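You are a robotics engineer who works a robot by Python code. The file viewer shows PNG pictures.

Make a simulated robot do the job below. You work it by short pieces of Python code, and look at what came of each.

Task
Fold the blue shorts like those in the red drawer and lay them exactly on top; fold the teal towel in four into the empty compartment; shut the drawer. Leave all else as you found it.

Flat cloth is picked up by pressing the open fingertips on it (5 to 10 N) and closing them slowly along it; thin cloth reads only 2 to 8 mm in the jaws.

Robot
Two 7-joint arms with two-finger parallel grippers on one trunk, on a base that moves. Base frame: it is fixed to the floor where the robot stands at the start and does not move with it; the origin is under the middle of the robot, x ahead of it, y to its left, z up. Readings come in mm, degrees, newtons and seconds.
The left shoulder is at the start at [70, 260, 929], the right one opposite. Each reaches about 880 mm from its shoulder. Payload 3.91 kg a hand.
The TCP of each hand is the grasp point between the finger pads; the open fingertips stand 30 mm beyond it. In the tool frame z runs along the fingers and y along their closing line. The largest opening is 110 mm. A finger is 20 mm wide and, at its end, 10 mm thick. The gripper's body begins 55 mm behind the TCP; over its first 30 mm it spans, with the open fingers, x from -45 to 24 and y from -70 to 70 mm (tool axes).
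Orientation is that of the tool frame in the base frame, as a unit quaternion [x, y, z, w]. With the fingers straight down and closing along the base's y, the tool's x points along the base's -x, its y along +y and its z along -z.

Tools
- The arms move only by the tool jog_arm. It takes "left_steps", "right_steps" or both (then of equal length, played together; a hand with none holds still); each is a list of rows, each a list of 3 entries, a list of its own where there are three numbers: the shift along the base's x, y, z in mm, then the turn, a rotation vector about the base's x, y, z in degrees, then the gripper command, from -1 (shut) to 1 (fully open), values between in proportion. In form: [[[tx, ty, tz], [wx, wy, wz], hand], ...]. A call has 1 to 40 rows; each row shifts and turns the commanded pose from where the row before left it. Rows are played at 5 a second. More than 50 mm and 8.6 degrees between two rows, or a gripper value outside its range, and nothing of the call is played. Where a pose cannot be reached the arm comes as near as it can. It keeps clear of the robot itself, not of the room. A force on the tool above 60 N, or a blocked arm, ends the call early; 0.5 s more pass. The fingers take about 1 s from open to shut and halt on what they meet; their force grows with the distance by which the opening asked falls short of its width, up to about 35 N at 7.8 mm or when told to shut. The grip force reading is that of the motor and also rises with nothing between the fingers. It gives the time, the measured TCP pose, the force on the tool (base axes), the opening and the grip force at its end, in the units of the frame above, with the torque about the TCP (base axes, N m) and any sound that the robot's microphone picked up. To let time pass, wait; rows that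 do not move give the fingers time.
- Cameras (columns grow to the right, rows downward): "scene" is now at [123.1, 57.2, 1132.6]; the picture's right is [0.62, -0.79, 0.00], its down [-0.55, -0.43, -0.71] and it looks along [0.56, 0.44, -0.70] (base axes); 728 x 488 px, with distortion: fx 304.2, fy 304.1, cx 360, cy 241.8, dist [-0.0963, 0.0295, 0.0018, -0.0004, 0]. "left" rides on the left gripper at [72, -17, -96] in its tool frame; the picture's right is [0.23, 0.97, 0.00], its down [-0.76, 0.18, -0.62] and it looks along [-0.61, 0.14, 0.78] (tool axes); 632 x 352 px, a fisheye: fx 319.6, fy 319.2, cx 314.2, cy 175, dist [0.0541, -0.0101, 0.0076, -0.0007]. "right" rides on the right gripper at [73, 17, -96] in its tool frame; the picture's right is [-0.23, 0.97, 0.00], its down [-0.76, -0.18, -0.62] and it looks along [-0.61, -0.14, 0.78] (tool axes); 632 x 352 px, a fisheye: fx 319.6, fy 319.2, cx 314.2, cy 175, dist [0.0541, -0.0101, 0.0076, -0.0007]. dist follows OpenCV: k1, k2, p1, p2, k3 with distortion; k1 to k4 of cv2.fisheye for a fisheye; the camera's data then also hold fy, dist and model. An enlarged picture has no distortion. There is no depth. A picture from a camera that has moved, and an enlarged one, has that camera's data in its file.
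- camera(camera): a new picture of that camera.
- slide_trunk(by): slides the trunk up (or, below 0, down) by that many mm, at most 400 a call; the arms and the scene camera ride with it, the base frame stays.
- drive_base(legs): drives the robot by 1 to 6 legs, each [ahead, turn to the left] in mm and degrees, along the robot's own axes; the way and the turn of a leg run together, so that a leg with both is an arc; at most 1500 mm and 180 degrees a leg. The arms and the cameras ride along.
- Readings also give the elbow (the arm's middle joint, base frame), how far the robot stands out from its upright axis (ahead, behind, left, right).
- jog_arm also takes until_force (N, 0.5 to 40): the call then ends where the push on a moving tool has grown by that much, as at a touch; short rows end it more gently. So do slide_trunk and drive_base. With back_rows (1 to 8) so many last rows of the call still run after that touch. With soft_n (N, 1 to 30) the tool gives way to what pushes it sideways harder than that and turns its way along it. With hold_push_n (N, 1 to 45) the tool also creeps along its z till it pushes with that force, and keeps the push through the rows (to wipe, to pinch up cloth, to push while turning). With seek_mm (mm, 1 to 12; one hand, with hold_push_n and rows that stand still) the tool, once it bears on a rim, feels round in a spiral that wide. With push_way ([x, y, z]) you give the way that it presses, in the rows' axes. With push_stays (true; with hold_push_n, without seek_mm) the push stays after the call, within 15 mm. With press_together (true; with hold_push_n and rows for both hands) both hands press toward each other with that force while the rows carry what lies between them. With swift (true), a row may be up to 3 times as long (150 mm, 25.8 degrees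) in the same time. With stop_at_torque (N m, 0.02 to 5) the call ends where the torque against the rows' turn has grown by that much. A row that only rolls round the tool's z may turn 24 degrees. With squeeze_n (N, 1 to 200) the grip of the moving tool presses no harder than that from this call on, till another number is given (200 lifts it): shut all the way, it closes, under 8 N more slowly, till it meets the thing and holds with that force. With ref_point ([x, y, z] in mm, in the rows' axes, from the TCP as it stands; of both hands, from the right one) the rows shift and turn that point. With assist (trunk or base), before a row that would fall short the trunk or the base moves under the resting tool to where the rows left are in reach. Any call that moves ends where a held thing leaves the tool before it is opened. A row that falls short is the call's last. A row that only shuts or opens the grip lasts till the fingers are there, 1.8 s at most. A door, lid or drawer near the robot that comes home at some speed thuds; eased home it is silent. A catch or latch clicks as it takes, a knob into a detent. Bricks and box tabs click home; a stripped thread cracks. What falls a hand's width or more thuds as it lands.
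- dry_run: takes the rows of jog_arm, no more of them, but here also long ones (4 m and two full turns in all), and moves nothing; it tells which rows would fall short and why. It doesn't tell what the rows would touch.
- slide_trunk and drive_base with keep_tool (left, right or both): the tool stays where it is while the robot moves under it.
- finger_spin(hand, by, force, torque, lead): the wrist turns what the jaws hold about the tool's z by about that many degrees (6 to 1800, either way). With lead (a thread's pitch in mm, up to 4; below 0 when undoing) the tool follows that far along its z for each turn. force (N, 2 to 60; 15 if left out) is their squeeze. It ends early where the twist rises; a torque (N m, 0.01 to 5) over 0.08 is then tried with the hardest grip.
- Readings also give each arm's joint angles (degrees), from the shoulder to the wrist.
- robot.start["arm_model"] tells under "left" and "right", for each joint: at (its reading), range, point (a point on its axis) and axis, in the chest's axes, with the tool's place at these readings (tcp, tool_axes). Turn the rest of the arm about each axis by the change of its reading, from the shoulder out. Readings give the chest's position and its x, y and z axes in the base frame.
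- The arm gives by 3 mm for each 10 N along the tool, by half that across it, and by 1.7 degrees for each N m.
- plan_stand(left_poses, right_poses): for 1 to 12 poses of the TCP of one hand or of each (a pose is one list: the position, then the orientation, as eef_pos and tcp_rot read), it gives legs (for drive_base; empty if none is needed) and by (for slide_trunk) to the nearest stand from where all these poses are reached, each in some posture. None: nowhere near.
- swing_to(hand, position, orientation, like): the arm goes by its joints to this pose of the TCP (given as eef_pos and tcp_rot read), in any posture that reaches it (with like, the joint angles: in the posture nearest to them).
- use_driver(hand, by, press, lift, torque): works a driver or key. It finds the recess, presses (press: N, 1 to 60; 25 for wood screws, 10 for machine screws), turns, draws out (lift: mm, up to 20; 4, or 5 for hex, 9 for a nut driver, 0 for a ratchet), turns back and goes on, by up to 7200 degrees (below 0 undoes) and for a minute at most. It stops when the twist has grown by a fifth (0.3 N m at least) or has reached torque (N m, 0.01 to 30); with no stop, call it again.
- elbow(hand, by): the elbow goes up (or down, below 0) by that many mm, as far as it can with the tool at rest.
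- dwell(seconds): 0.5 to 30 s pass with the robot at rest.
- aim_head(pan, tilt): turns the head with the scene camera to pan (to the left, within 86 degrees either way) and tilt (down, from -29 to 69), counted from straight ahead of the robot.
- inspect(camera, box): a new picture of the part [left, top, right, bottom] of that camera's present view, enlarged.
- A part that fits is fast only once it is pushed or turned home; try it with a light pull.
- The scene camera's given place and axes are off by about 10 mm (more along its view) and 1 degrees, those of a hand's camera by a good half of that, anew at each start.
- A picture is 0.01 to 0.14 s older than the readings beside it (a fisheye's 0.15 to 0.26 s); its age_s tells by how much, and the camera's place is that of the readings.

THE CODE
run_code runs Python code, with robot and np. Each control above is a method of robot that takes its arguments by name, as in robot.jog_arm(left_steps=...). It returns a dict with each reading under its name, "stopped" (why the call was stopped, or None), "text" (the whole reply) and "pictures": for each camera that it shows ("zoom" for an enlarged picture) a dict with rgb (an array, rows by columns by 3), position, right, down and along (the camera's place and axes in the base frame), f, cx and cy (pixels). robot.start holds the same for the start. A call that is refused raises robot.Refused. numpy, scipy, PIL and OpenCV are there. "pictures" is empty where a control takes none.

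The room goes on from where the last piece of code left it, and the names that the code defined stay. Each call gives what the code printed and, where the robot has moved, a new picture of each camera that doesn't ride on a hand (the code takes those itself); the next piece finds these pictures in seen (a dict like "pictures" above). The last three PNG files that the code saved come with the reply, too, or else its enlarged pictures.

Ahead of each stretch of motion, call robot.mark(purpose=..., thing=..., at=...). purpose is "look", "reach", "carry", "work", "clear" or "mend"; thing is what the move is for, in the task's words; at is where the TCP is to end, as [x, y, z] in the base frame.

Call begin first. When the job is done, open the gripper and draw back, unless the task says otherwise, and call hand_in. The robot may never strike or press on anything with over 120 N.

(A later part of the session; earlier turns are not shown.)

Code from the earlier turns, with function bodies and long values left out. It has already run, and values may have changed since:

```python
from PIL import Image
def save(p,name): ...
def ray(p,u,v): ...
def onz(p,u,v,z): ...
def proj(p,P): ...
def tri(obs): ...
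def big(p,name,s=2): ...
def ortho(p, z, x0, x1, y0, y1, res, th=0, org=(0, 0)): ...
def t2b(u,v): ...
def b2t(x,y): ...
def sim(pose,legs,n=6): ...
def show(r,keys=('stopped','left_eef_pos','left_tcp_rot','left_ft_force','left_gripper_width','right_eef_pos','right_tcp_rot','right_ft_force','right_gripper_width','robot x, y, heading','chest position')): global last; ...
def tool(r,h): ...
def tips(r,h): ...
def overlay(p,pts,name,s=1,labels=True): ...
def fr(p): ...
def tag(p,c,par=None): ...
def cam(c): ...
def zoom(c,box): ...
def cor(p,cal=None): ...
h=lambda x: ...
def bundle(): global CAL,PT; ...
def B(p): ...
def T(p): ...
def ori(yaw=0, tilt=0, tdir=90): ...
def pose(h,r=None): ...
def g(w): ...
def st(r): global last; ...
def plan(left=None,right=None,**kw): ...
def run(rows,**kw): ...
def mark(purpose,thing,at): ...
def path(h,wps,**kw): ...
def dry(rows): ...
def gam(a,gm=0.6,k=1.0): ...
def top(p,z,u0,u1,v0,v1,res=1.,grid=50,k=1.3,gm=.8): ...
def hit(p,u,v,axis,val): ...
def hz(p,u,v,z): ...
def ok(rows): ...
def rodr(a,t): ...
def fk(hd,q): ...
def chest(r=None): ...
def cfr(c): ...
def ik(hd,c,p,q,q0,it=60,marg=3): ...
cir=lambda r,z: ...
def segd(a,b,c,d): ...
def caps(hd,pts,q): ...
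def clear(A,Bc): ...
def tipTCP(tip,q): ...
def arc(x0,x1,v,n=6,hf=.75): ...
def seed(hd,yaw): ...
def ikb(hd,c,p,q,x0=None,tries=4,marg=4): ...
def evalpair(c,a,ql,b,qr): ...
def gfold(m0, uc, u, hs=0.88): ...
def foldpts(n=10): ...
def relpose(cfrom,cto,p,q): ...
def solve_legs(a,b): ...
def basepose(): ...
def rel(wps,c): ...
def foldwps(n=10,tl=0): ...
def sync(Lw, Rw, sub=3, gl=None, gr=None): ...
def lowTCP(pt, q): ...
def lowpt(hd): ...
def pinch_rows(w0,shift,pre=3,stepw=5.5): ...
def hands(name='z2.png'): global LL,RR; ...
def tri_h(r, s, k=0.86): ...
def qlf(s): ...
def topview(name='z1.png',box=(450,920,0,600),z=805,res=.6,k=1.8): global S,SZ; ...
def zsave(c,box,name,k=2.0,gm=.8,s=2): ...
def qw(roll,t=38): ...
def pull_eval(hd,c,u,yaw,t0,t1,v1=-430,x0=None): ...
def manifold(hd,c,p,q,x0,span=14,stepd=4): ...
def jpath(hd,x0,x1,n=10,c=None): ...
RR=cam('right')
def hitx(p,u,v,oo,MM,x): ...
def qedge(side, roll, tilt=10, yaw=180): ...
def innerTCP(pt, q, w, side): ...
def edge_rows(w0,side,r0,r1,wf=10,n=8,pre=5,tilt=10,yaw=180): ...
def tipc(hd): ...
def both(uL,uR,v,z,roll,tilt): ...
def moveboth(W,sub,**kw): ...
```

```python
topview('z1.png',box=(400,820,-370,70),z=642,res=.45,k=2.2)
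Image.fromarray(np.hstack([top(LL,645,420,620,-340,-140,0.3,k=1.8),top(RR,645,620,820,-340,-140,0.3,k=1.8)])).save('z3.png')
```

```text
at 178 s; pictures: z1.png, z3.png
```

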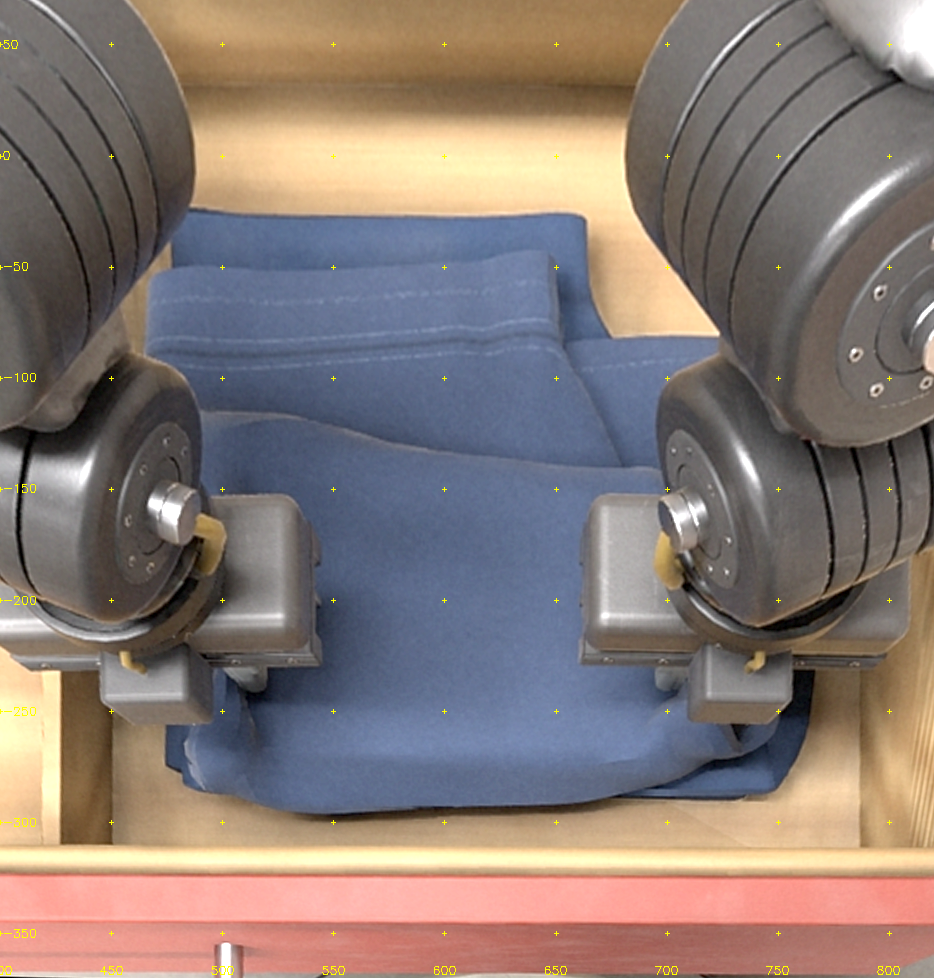

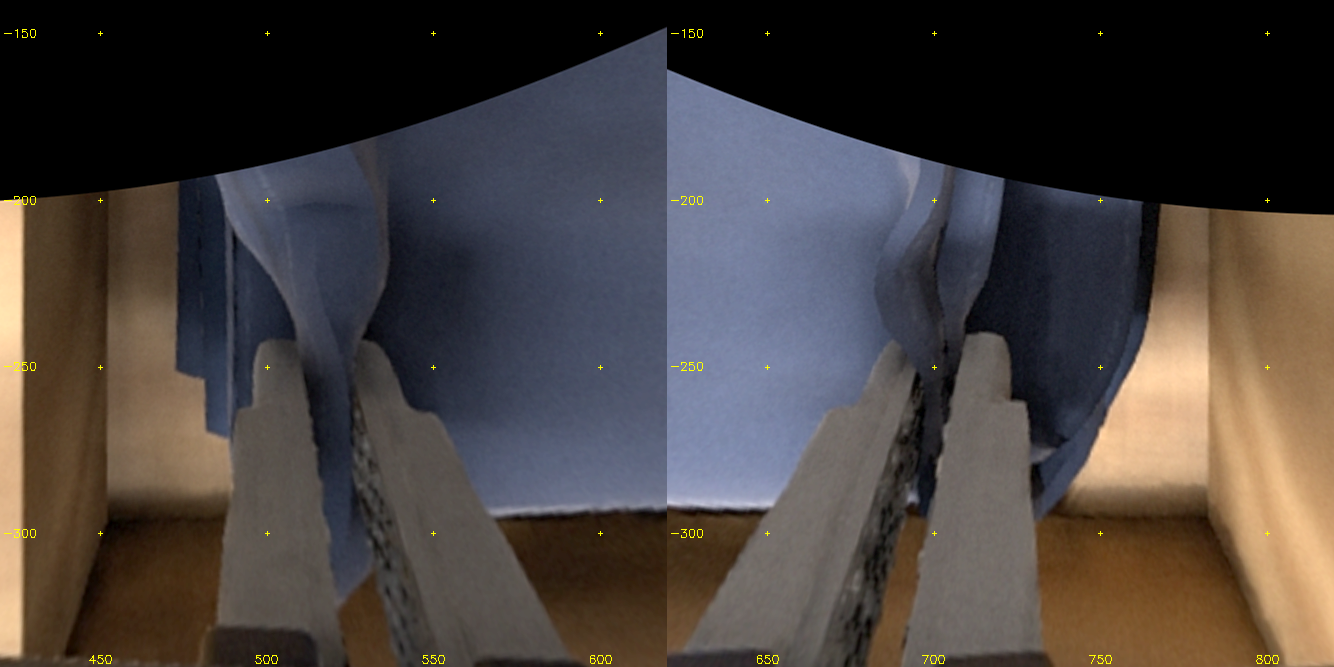

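```python
mark('mend','blue shorts',[708,-250,678])
moveboth([both(513,710,-200,715,4,8),both(517,714,-145,778,5,16),both(521,718,-100,824,5,22),both(521,718,-82,818,5,22),both(521,718,-86,780,5,20),both(519,716,-125,735,4,14)],[3,3,3,2,2,3]);hands()
topview('z1.png',box=(400,820,-370,70),z=642,res=.45,k=2.2)
Image.fromarray(np.hstack([top(LL,640,420,620,-140,60,0.3,k=2.2),top(RR,640,620,820,-140,60,0.3,k=2.2)])).save('z3.png')
```

```text
16 rows: every row is in reach
t 182.2 stopped None base [ 629.4 -563.9] 89.7 chest z 1121.6
  left [ 516.8 -132.8  764.1] z [0.07, 0.25, -0.97] y [1.0, -0.0, 0.07] F [ 0.3  0.4 -1.3] w 8.8 gf 35.2 J [97, 12, -124, 123, -58, -26, 16]
  right [ 717.3 -132.2  763.6] z [-0.06, 0.25, -0.97] y [1.0, -0.0, -0.07] F [-0.5  0.1 -0.3] w 7.2 gf 12.4 J [96, 8, -123, 120, -60, -24, 18]
   ["left joints allow a turn about the tool's z of: [190.0, -160.0]", "right joints allow a turn about the tool's z of: [150.0, -190.0]", 'stops so far: 1, the hardest at 76 N']
at 182 s; pictures: scene, z2.png, z1.png, z3.png
```

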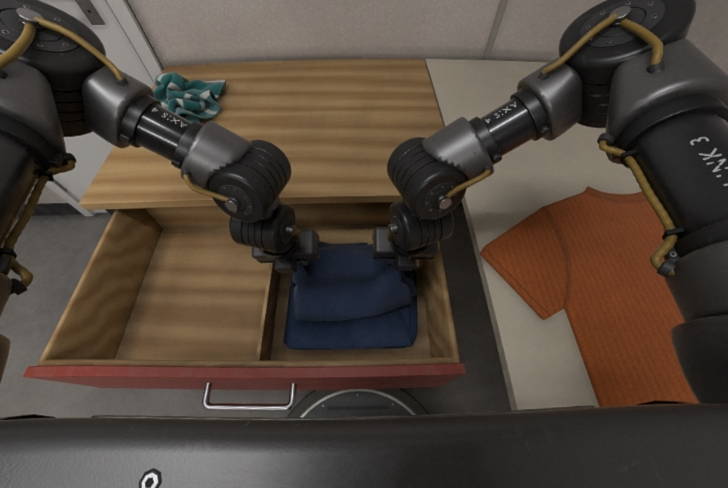

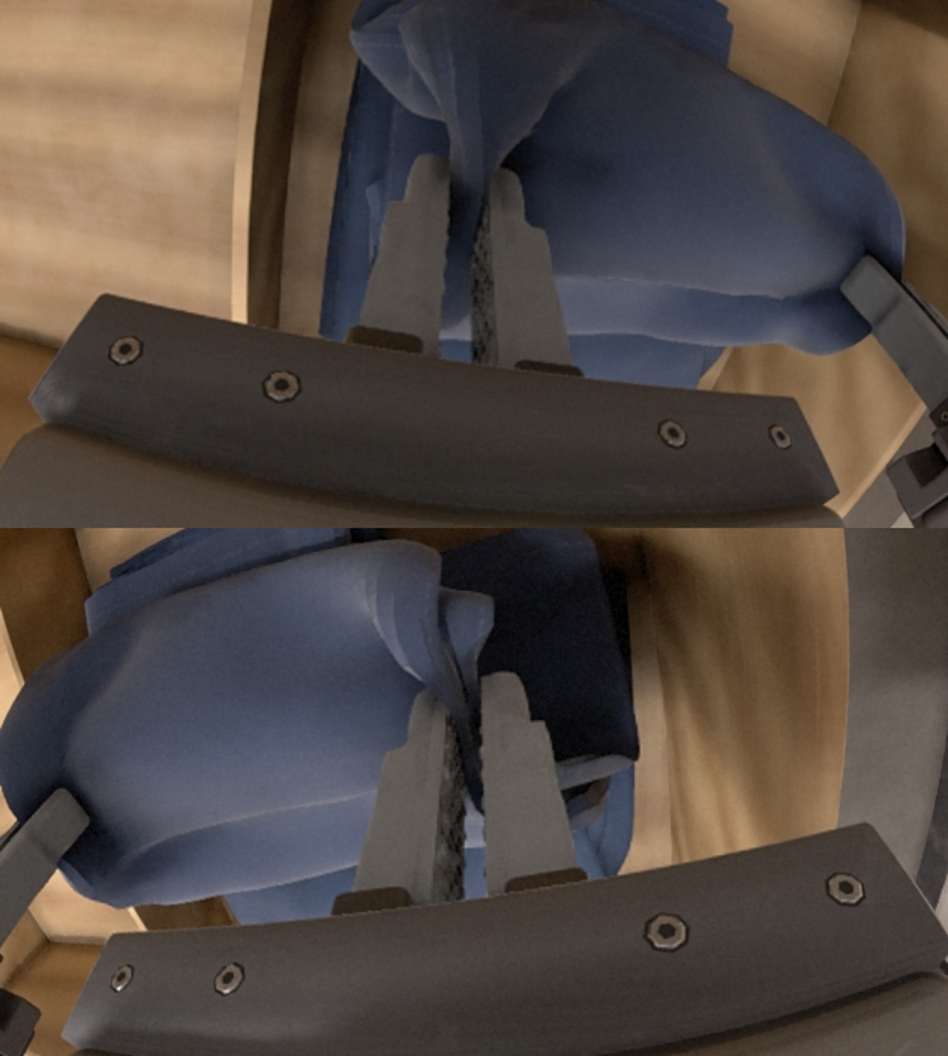

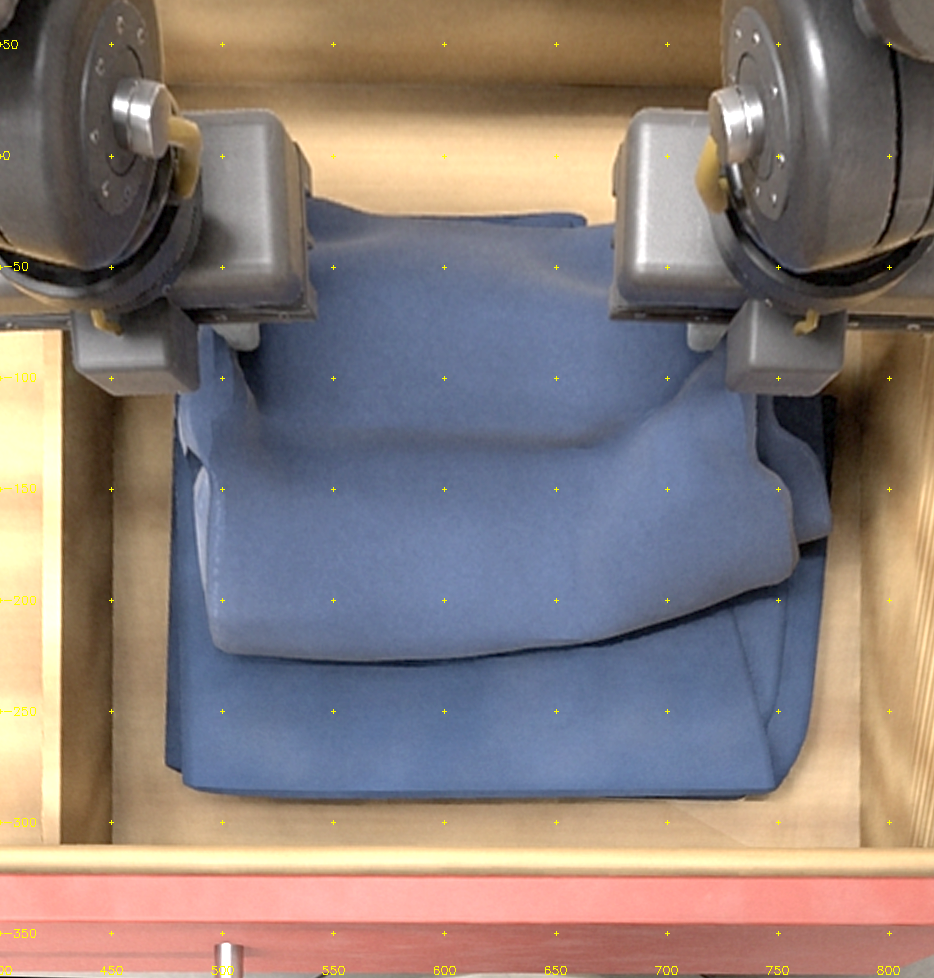

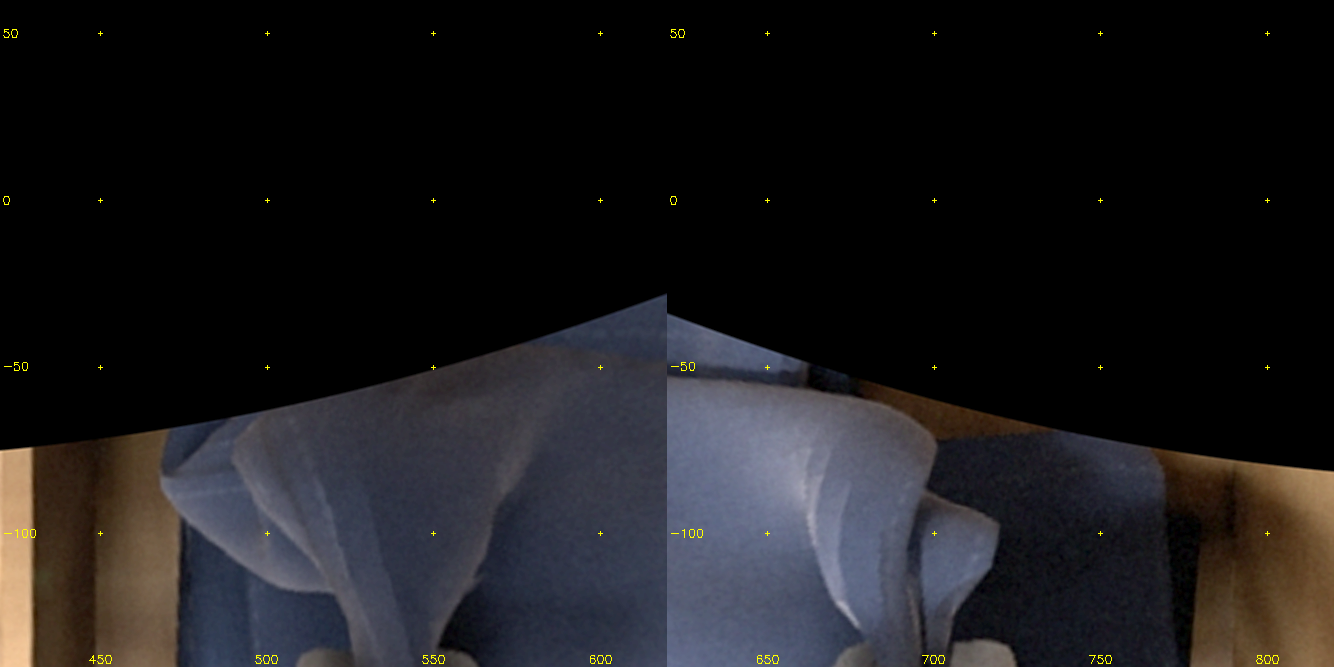

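```python
mark('carry','blue shorts',[708,-248,682])
moveboth([both(516,713,-175,697,4,8),both(513,710,-220,668,3,4),both(511,708,-244,654,3,1)],[3,3,2]);hands()
topview('z1.png',box=(400,820,-370,70),z=642,res=.45,k=2.2)
```

```text
8 rows: every row is in reach
t 184.6 stopped None base [ 629.4 -563.9] 89.7 chest z 1121.9
  left [ 509.2 -243.8  684.2] z [0.05, 0.01, -1.0] y [1.0, -0.0, 0.05] F [ 1.3  0.3 -0.2] w 8.8 gf 35.2 J [83, 11, -127, 125, -58, -28, 18]
  right [ 709.4 -244.7  684.8] z [-0.05, 0.01, -1.0] y [1.0, 0.0, -0.05] F [-0.7  0.8  0.4] w 7.2 gf 13.2 J [84, 3, -126, 121, -58, -26, 22]
   ["left joints allow a turn about the tool's z of: [190.0, -150.0]", "right joints allow a turn about the tool's z of: [150.0, -190.0]", 'stops so far: 1, the hardest at 76 N']
at 185 s; pictures: scene, z2.png, z1.png
```

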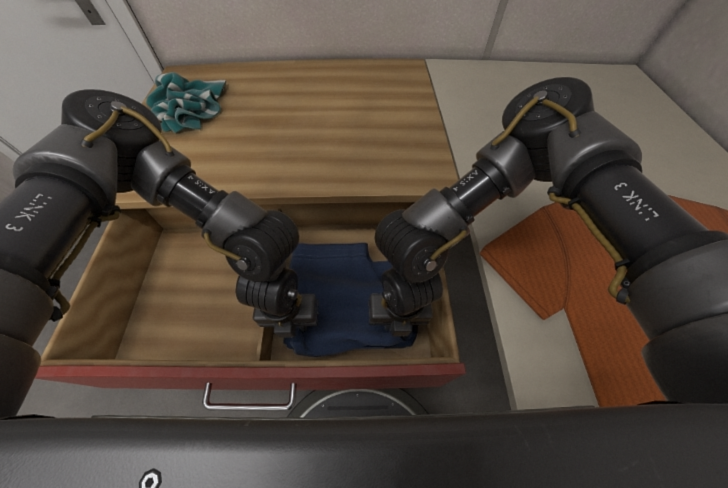

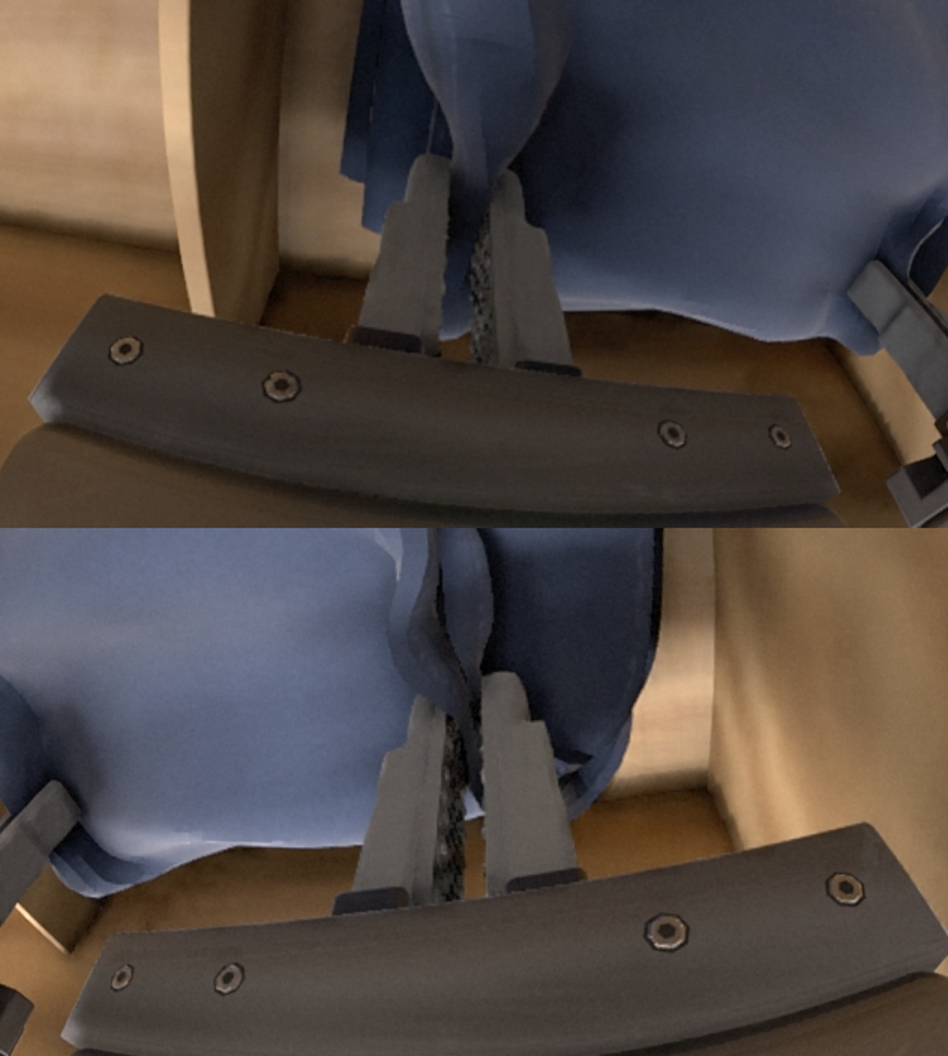

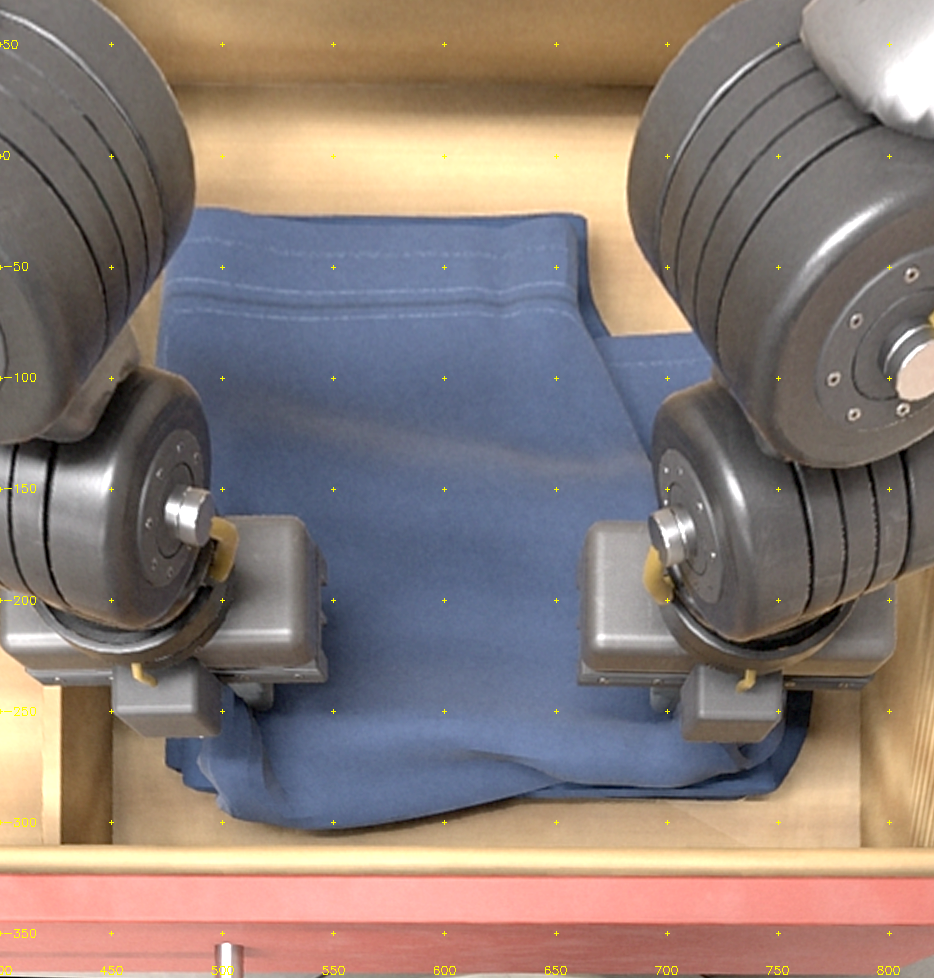

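```python
def both2(uL,uR,v,z,roll,tilt,w):
    a,b=both(uL,uR,v,z,roll,tilt);return (a[0],a[1],g(w)),(b[0],b[1],g(w))
mark('clear','blue shorts',[740,-150,900])
moveboth([both(508,706,-251,648,2,0),both2(497,717,-251,648,-1,0,32),both2(488,724,-251,649,-5,0,42),both2(484,724,-248,700,-5,0,42),both2(440,740,-170,860,0,0,42)],[2,3,2,2,5]);hands()
topview('z1.png',box=(400,820,-370,70),z=642,res=.45,k=2.2)
Image.fromarray(gam(SZ['rgb'],.8,2.2)).resize((1456,970),Image.BICUBIC).save('z3.png')
```

```text
14 rows: every row is in reach
t 188.3 stopped None base [ 629.4 -563.9] 89.7 chest z 1121.2
  left [ 439.9 -170.4  890.3] z [0.0, 0.01, -1.0] y [1.0, -0.0, 0.0] F [-0.1  0.1 -0.7] w 42.0 gf 0.1 J [114, 27, -115, 134, -66, 5, 14]
  right [ 739.8 -170.3  890.1] z [0.0, 0.0, -1.0] y [1.0, -0.0, 0.0] F [-0.2  0.1  0.1] w 42.2 gf 0.0 J [113, 14, -112, 128, -64, 8, 21]
   ["left joints allow a turn about the tool's z of: [180.0, -150.0]", "right joints allow a turn about the tool's z of: [150.0, -190.0]", 'stops so far: 1, the hardest at 76 N']
at 188 s; pictures: scene, z2.png, z1.png, z3.png
```

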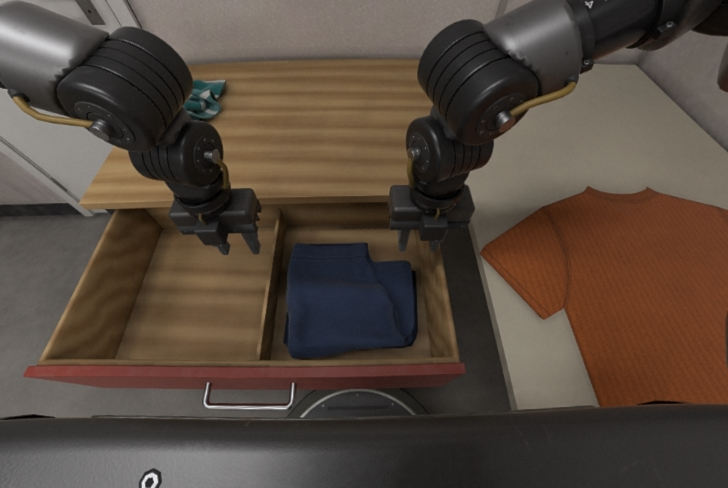

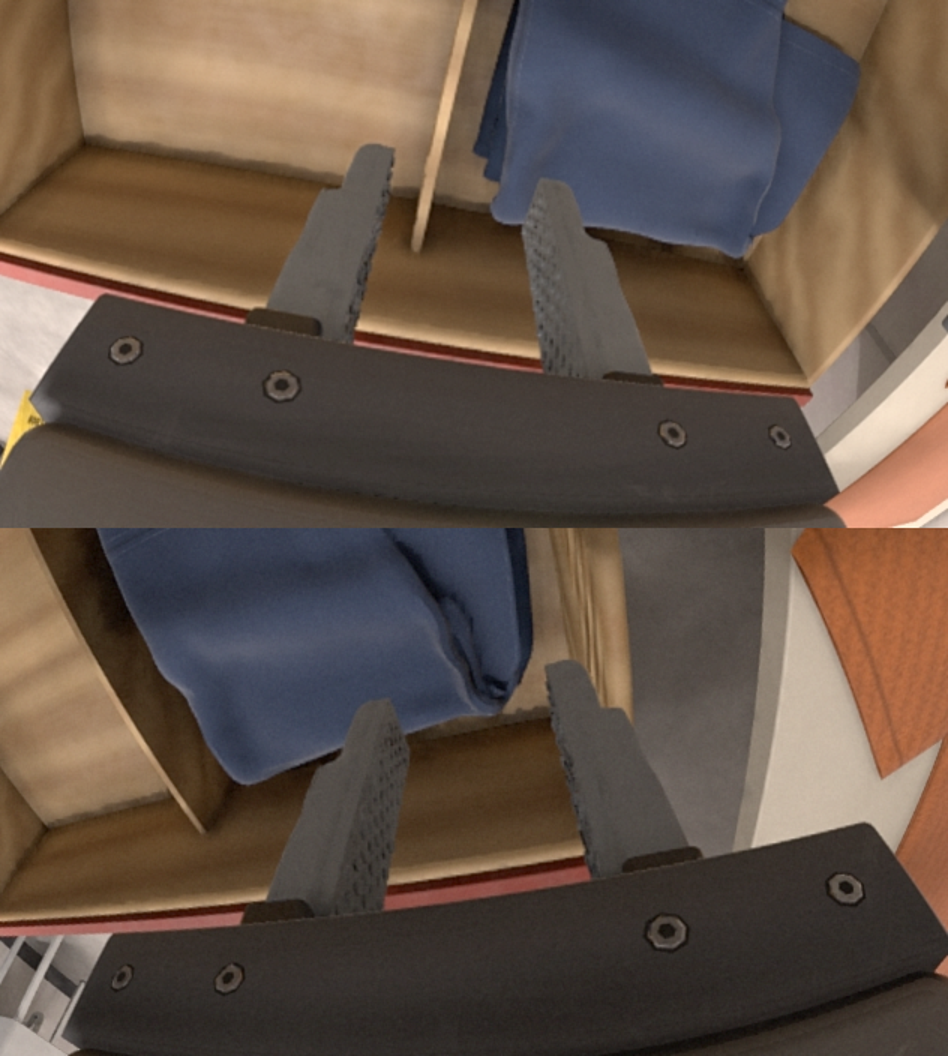

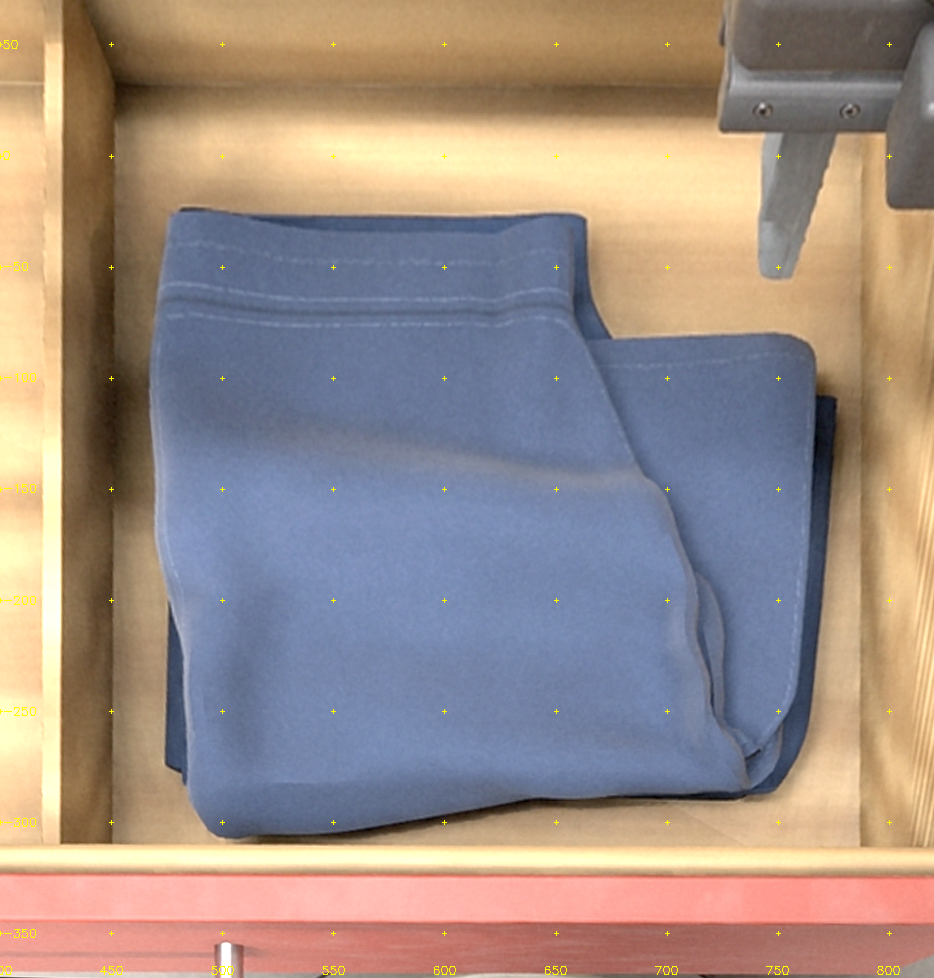

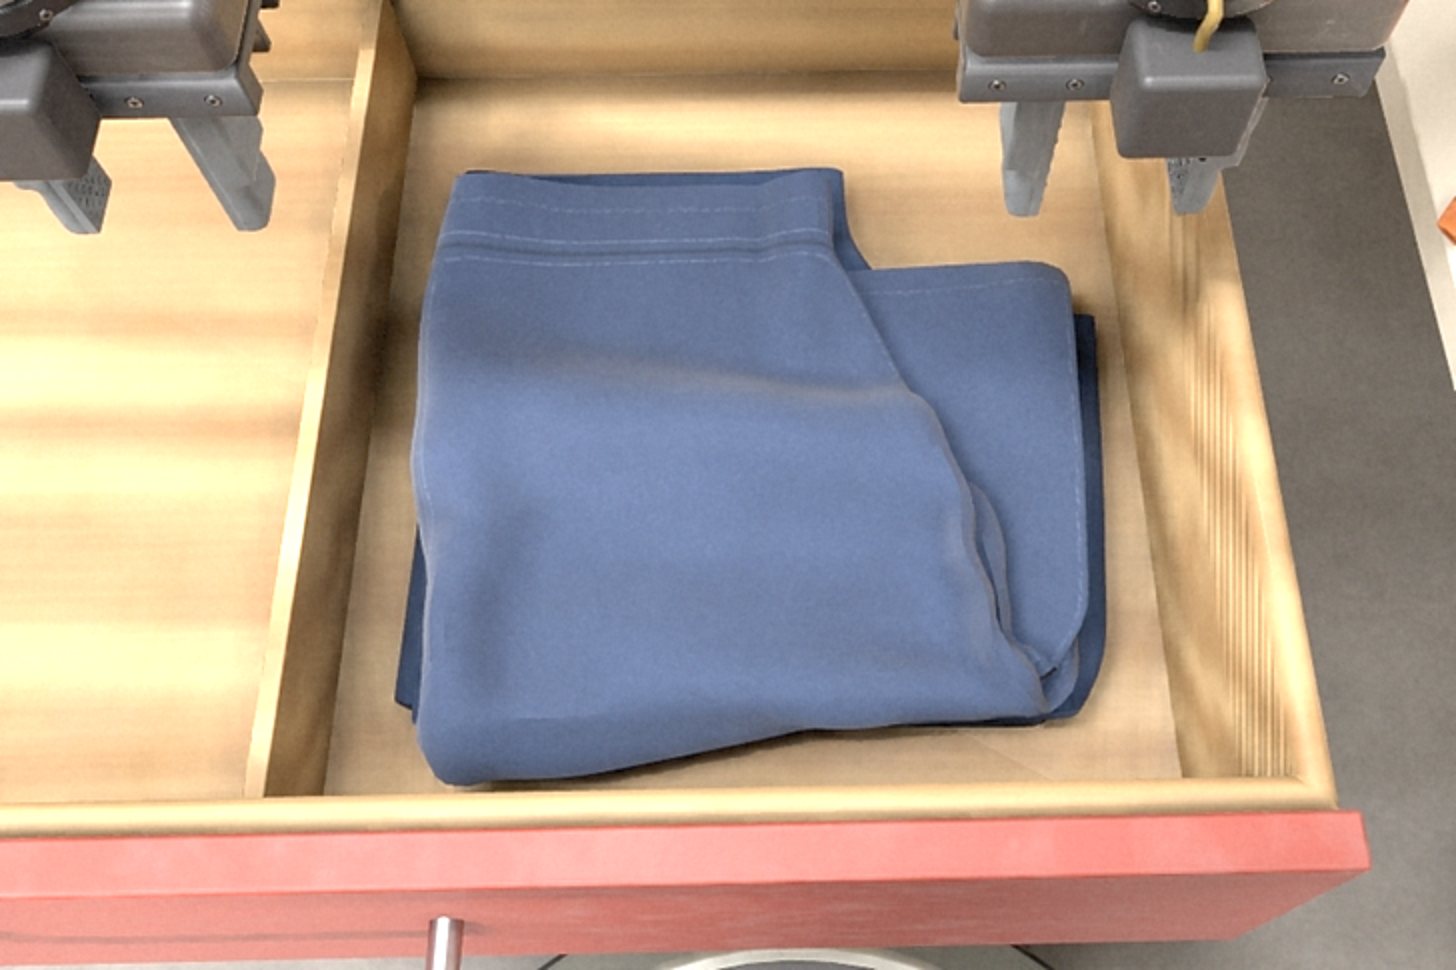

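```python
Za=zsave('left',[300,0,590,190],'z1.png',k=2.0,s=2);Zb=zsave('right',[60,0,370,190],'z2.png',k=2.4,s=2)
ZSd=SZ
```

```text
at 188 s; pictures: z1.png, z2.png
```

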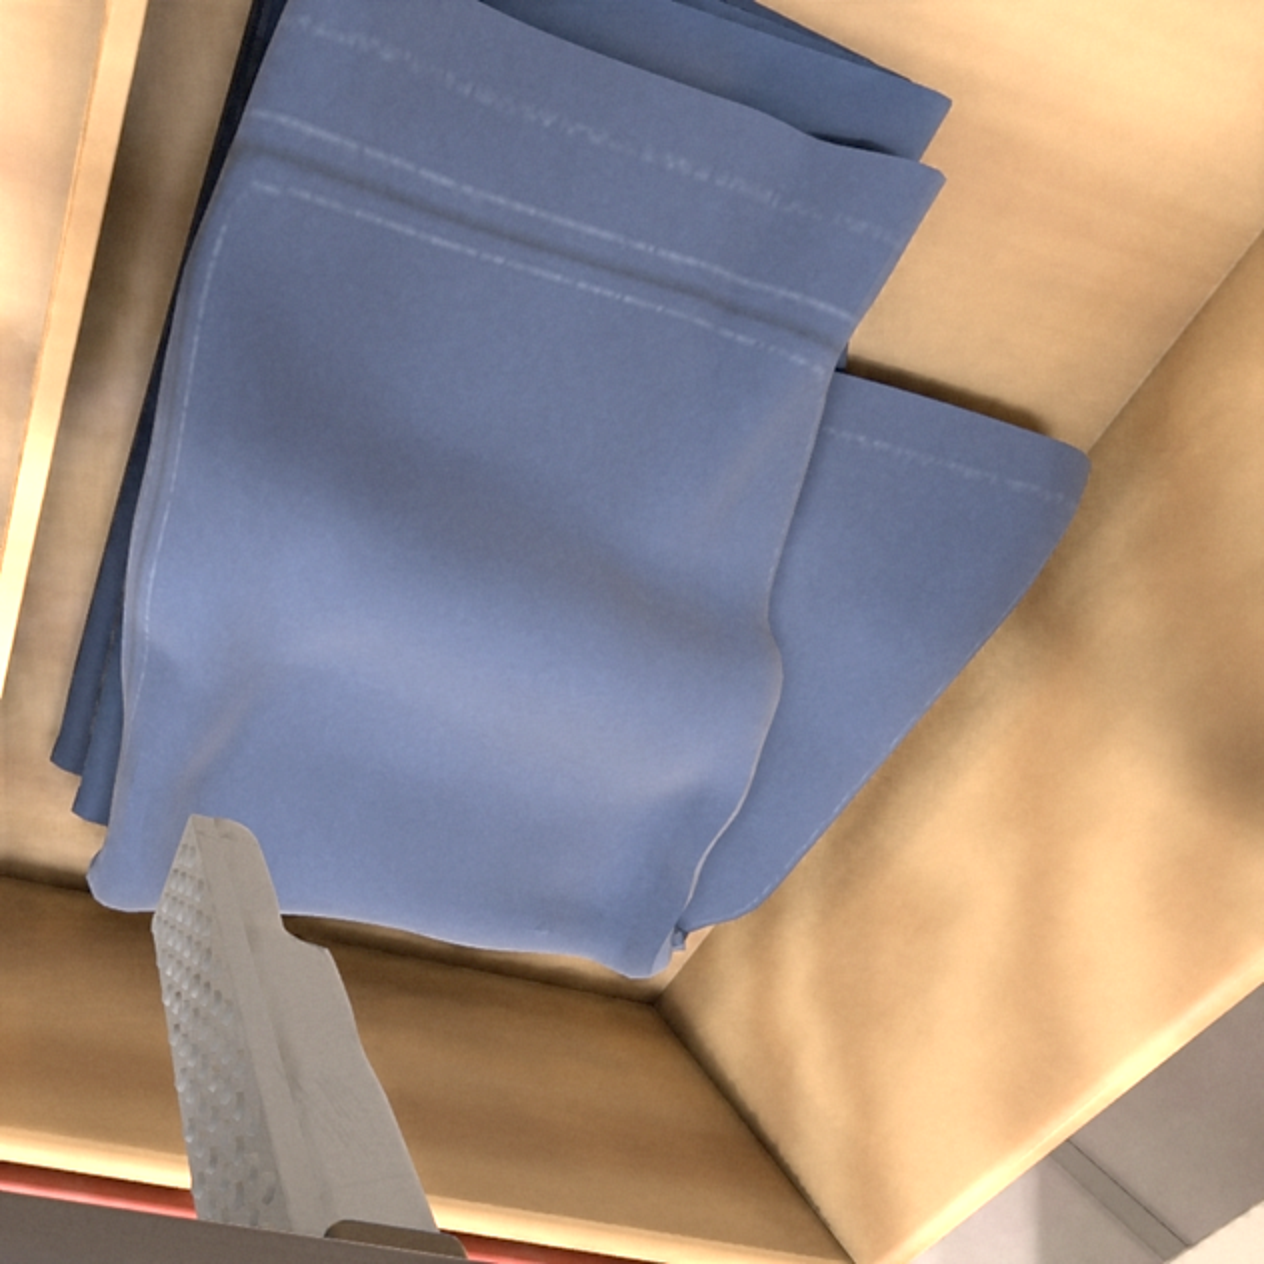

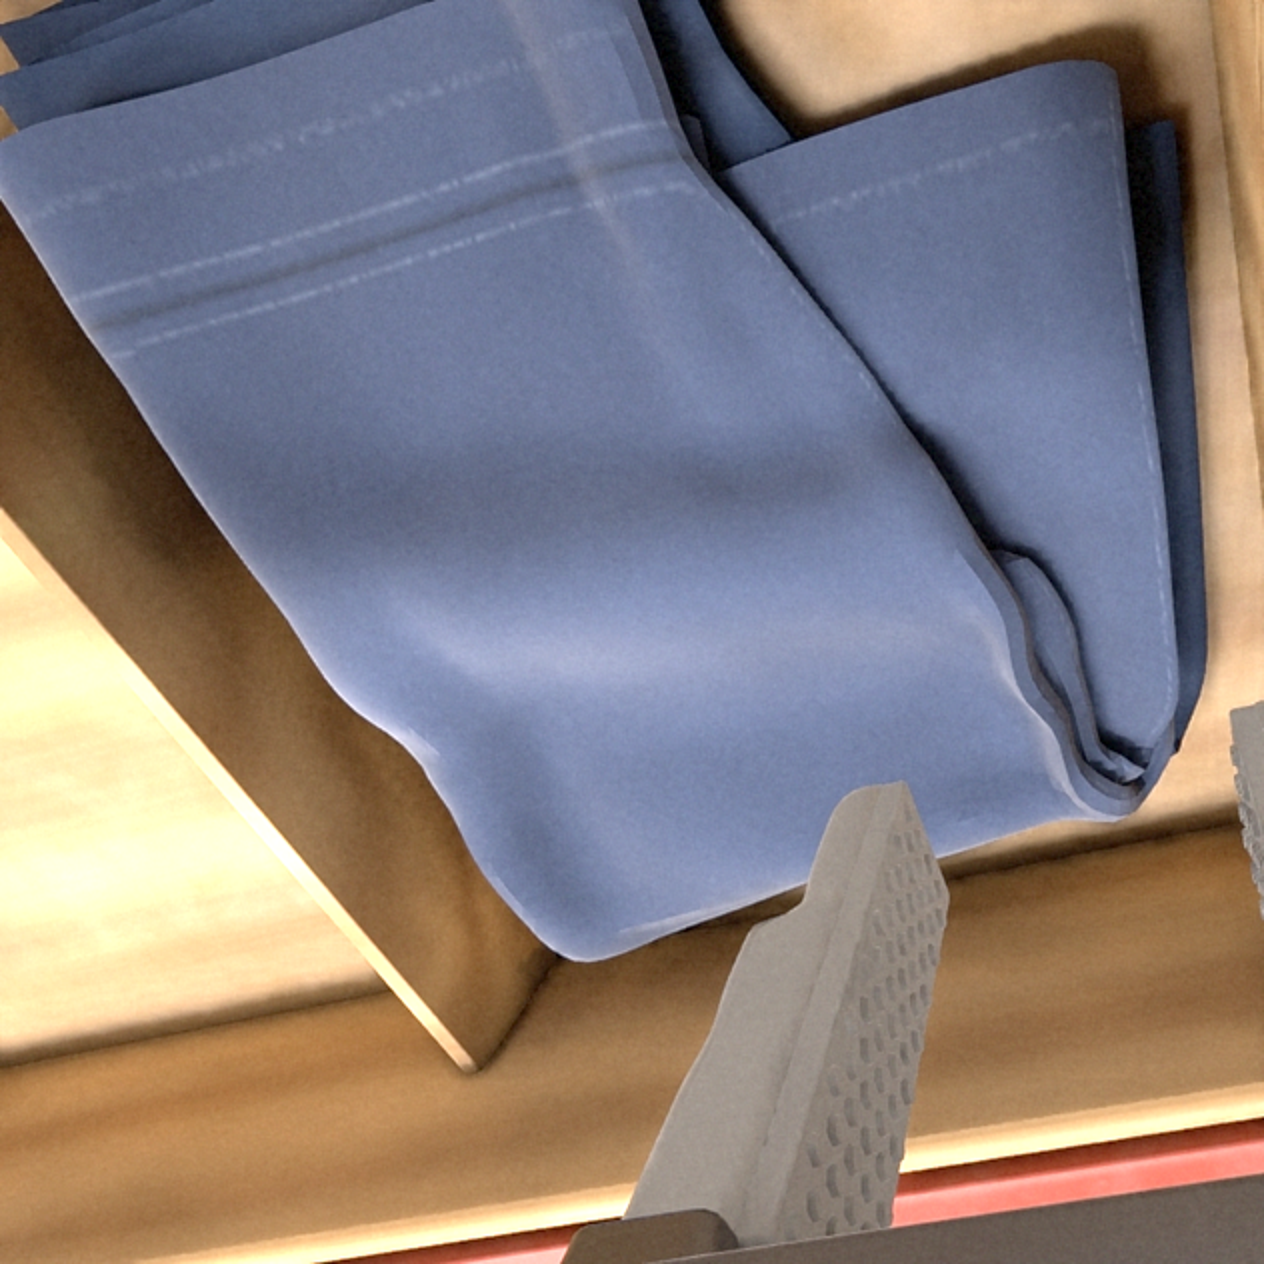

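```python
def tr(*o):
    X,e=tri([(cor(p),h(u),h(v)) for p,u,v in o]);return T(X),np.round(e,1)
print('waistR',tr((Za,944,178),(ZSd,825,170)),'sample',tr((Za,951,100),(ZSd,842,170)))
print('band R',tr((Za,848,340),(ZSd,830,243),(Zb,688,160)))
print('hump R',tr((Za,781,665),(ZSd,925,400),(Zb,985,570)))
print('ridge R',tr((Za,725,835),(ZSd,990,580),(Zb,1050,710)))
print('front R',tr((Za,660,970),(ZSd,1040,700),(Zb,1115,815)))
print('front L',tr((Za,100,900),(ZSd,430,750),(Zb,570,955)))
print('hem R',tr((Za,1089,462),(ZSd,1068,277),(Zb,1115,72)))
print('band L',tr((Za,240,145),(ZSd,438,248),(Zb,92,325)))
```

```text
waistR (array([654.5, -36. , 654.2]), array([1., 1.])) sample (array([664.3, -16.2, 623. ]), array([0.2, 0.2]))
band R (array([657.7, -73.9, 649.8]), array([1.2, 2. , 3. ]))
hump R (array([ 698.6, -167.9,  666.7]), array([13.5,  9.1, 21. ]))
ridge R (array([ 717.4, -230.6,  658.2]), array([12. ,  4.9,  7.8]))
front R (array([ 730.8, -282.2,  659.7]), array([2.6, 2.1, 2.2]))
front L (array([ 495.4, -297.9,  658.2]), array([1.6, 1.5, 1.8]))
hem R (array([770.1, -82.8, 631.3]), array([1.3, 1.1, 1.3]))
band L (array([473.6, -70.2, 644.7]), array([1.7, 2.5, 1.7]))
at 188 s; pictures: none, as the robot has not moved
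```

```python
mark('work','blue shorts',[690,-95,675])
W=[both2(515,700,-255,740,0,0,56),both2(526,692,-270,680,0,0,56),both2(526,692,-270,643,0,0,56),both2(526,690,-185,643,0,8,56),both2(526,686,-100,642,0,18,56),both2(515,700,-115,730,0,18,56),both2(440,740,-120,880,0,10,56)]
moveboth(W,[4,2,3,4,4,3,4]);hands()
topview('z1.png',box=(400,820,-370,70),z=642,res=.45,k=2.2)
Image.fromarray(gam(SZ['rgb'],.8,2.2)).resize((1456,970),Image.BICUBIC).save('z3.png')
```

```text
24 rows: every row is in reach
Traceback (most recent call last):
  File "code69", line 4, in <module>
    moveboth(W,[4,2,3,4,4,3,4]);hands()
    ~~~~~~~~^^^^^^^^^^^^^^^^^^^
  File "code57", line 8, in moveboth
    if ok(rows): return run(rows,**kw)
                        ~~~^^^^^^^^^^^
  File "code10", line 58, in run
    r=robot.jog_arm(**{k:v[i:i+40] for k,v in rows.items()},**kw)
Refused: row 1 steps farther than a row can; nothing moved
at 188 s; pictures: scene
```

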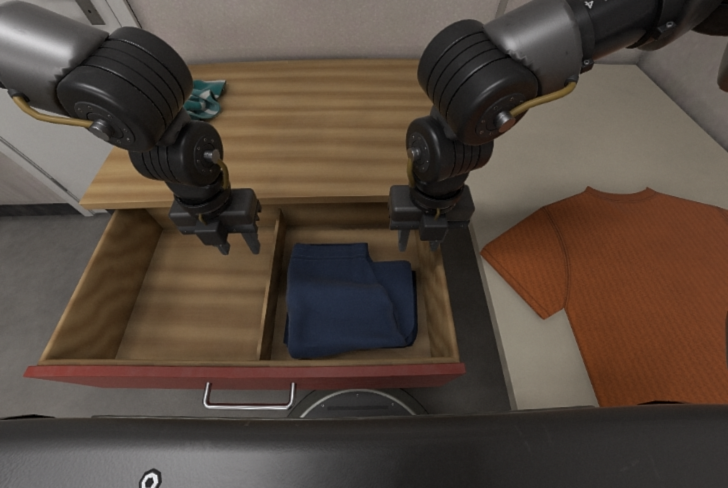

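```python
_sync=sync
def sync(Lw,Rw,sub=3):
    n=len(Lw if Lw is not None else Rw);subs=[sub]*n if np.isscalar(sub) else list(sub)
    for it in range(60):
        rows=_sync(Lw,Rw,subs);idx=np.repeat(np.arange(n),subs);bad=set()
        for v in rows.values():
            for i,x in enumerate(v):
                if np.linalg.norm(x[0])>48 or np.linalg.norm(x[1])>8.4: bad.add(idx[i])
        if not bad: return rows
        for b in bad: subs[b]+=1
moveboth(W,[4,2,3,4,4,3,4]);hands()
topview('z1.png',box=(400,820,-370,70),z=642,res=.45,k=2.2)
Image.fromarray(gam(SZ['rgb'],.8,2.2)).resize((1456,970),Image.BICUBIC).save('z3.png')
```

```text
26 rows: every row is in reach
t 194.2 stopped None base [ 629.4 -563.9] 89.7 chest z 1121.9
  left [ 440.1 -124.2  908.8] z [0.0, 0.17, -0.99] y [1.0, -0.0, 0.0] F [-0.   0.2 -0.8] w 56.0 gf 0.1 J [116, 27, -115, 131, -67, 0, 11]
  right [ 740.5 -123.7  908.4] z [-0.01, 0.17, -0.99] y [1.0, 0.0, -0.01] F [ 0.1  0.3 -0.2] w 56.2 gf 0.1 J [114, 14, -111, 125, -68, 1, 18]
   ["left joints allow a turn about the tool's z of: [180.0, -160.0]", "right joints allow a turn about the tool's z of: [150.0, -190.0]", 'stops so far: 1, the hardest at 76 N']
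at 194 s; pictures: scene, z2.png, z1.png, z3.png
```

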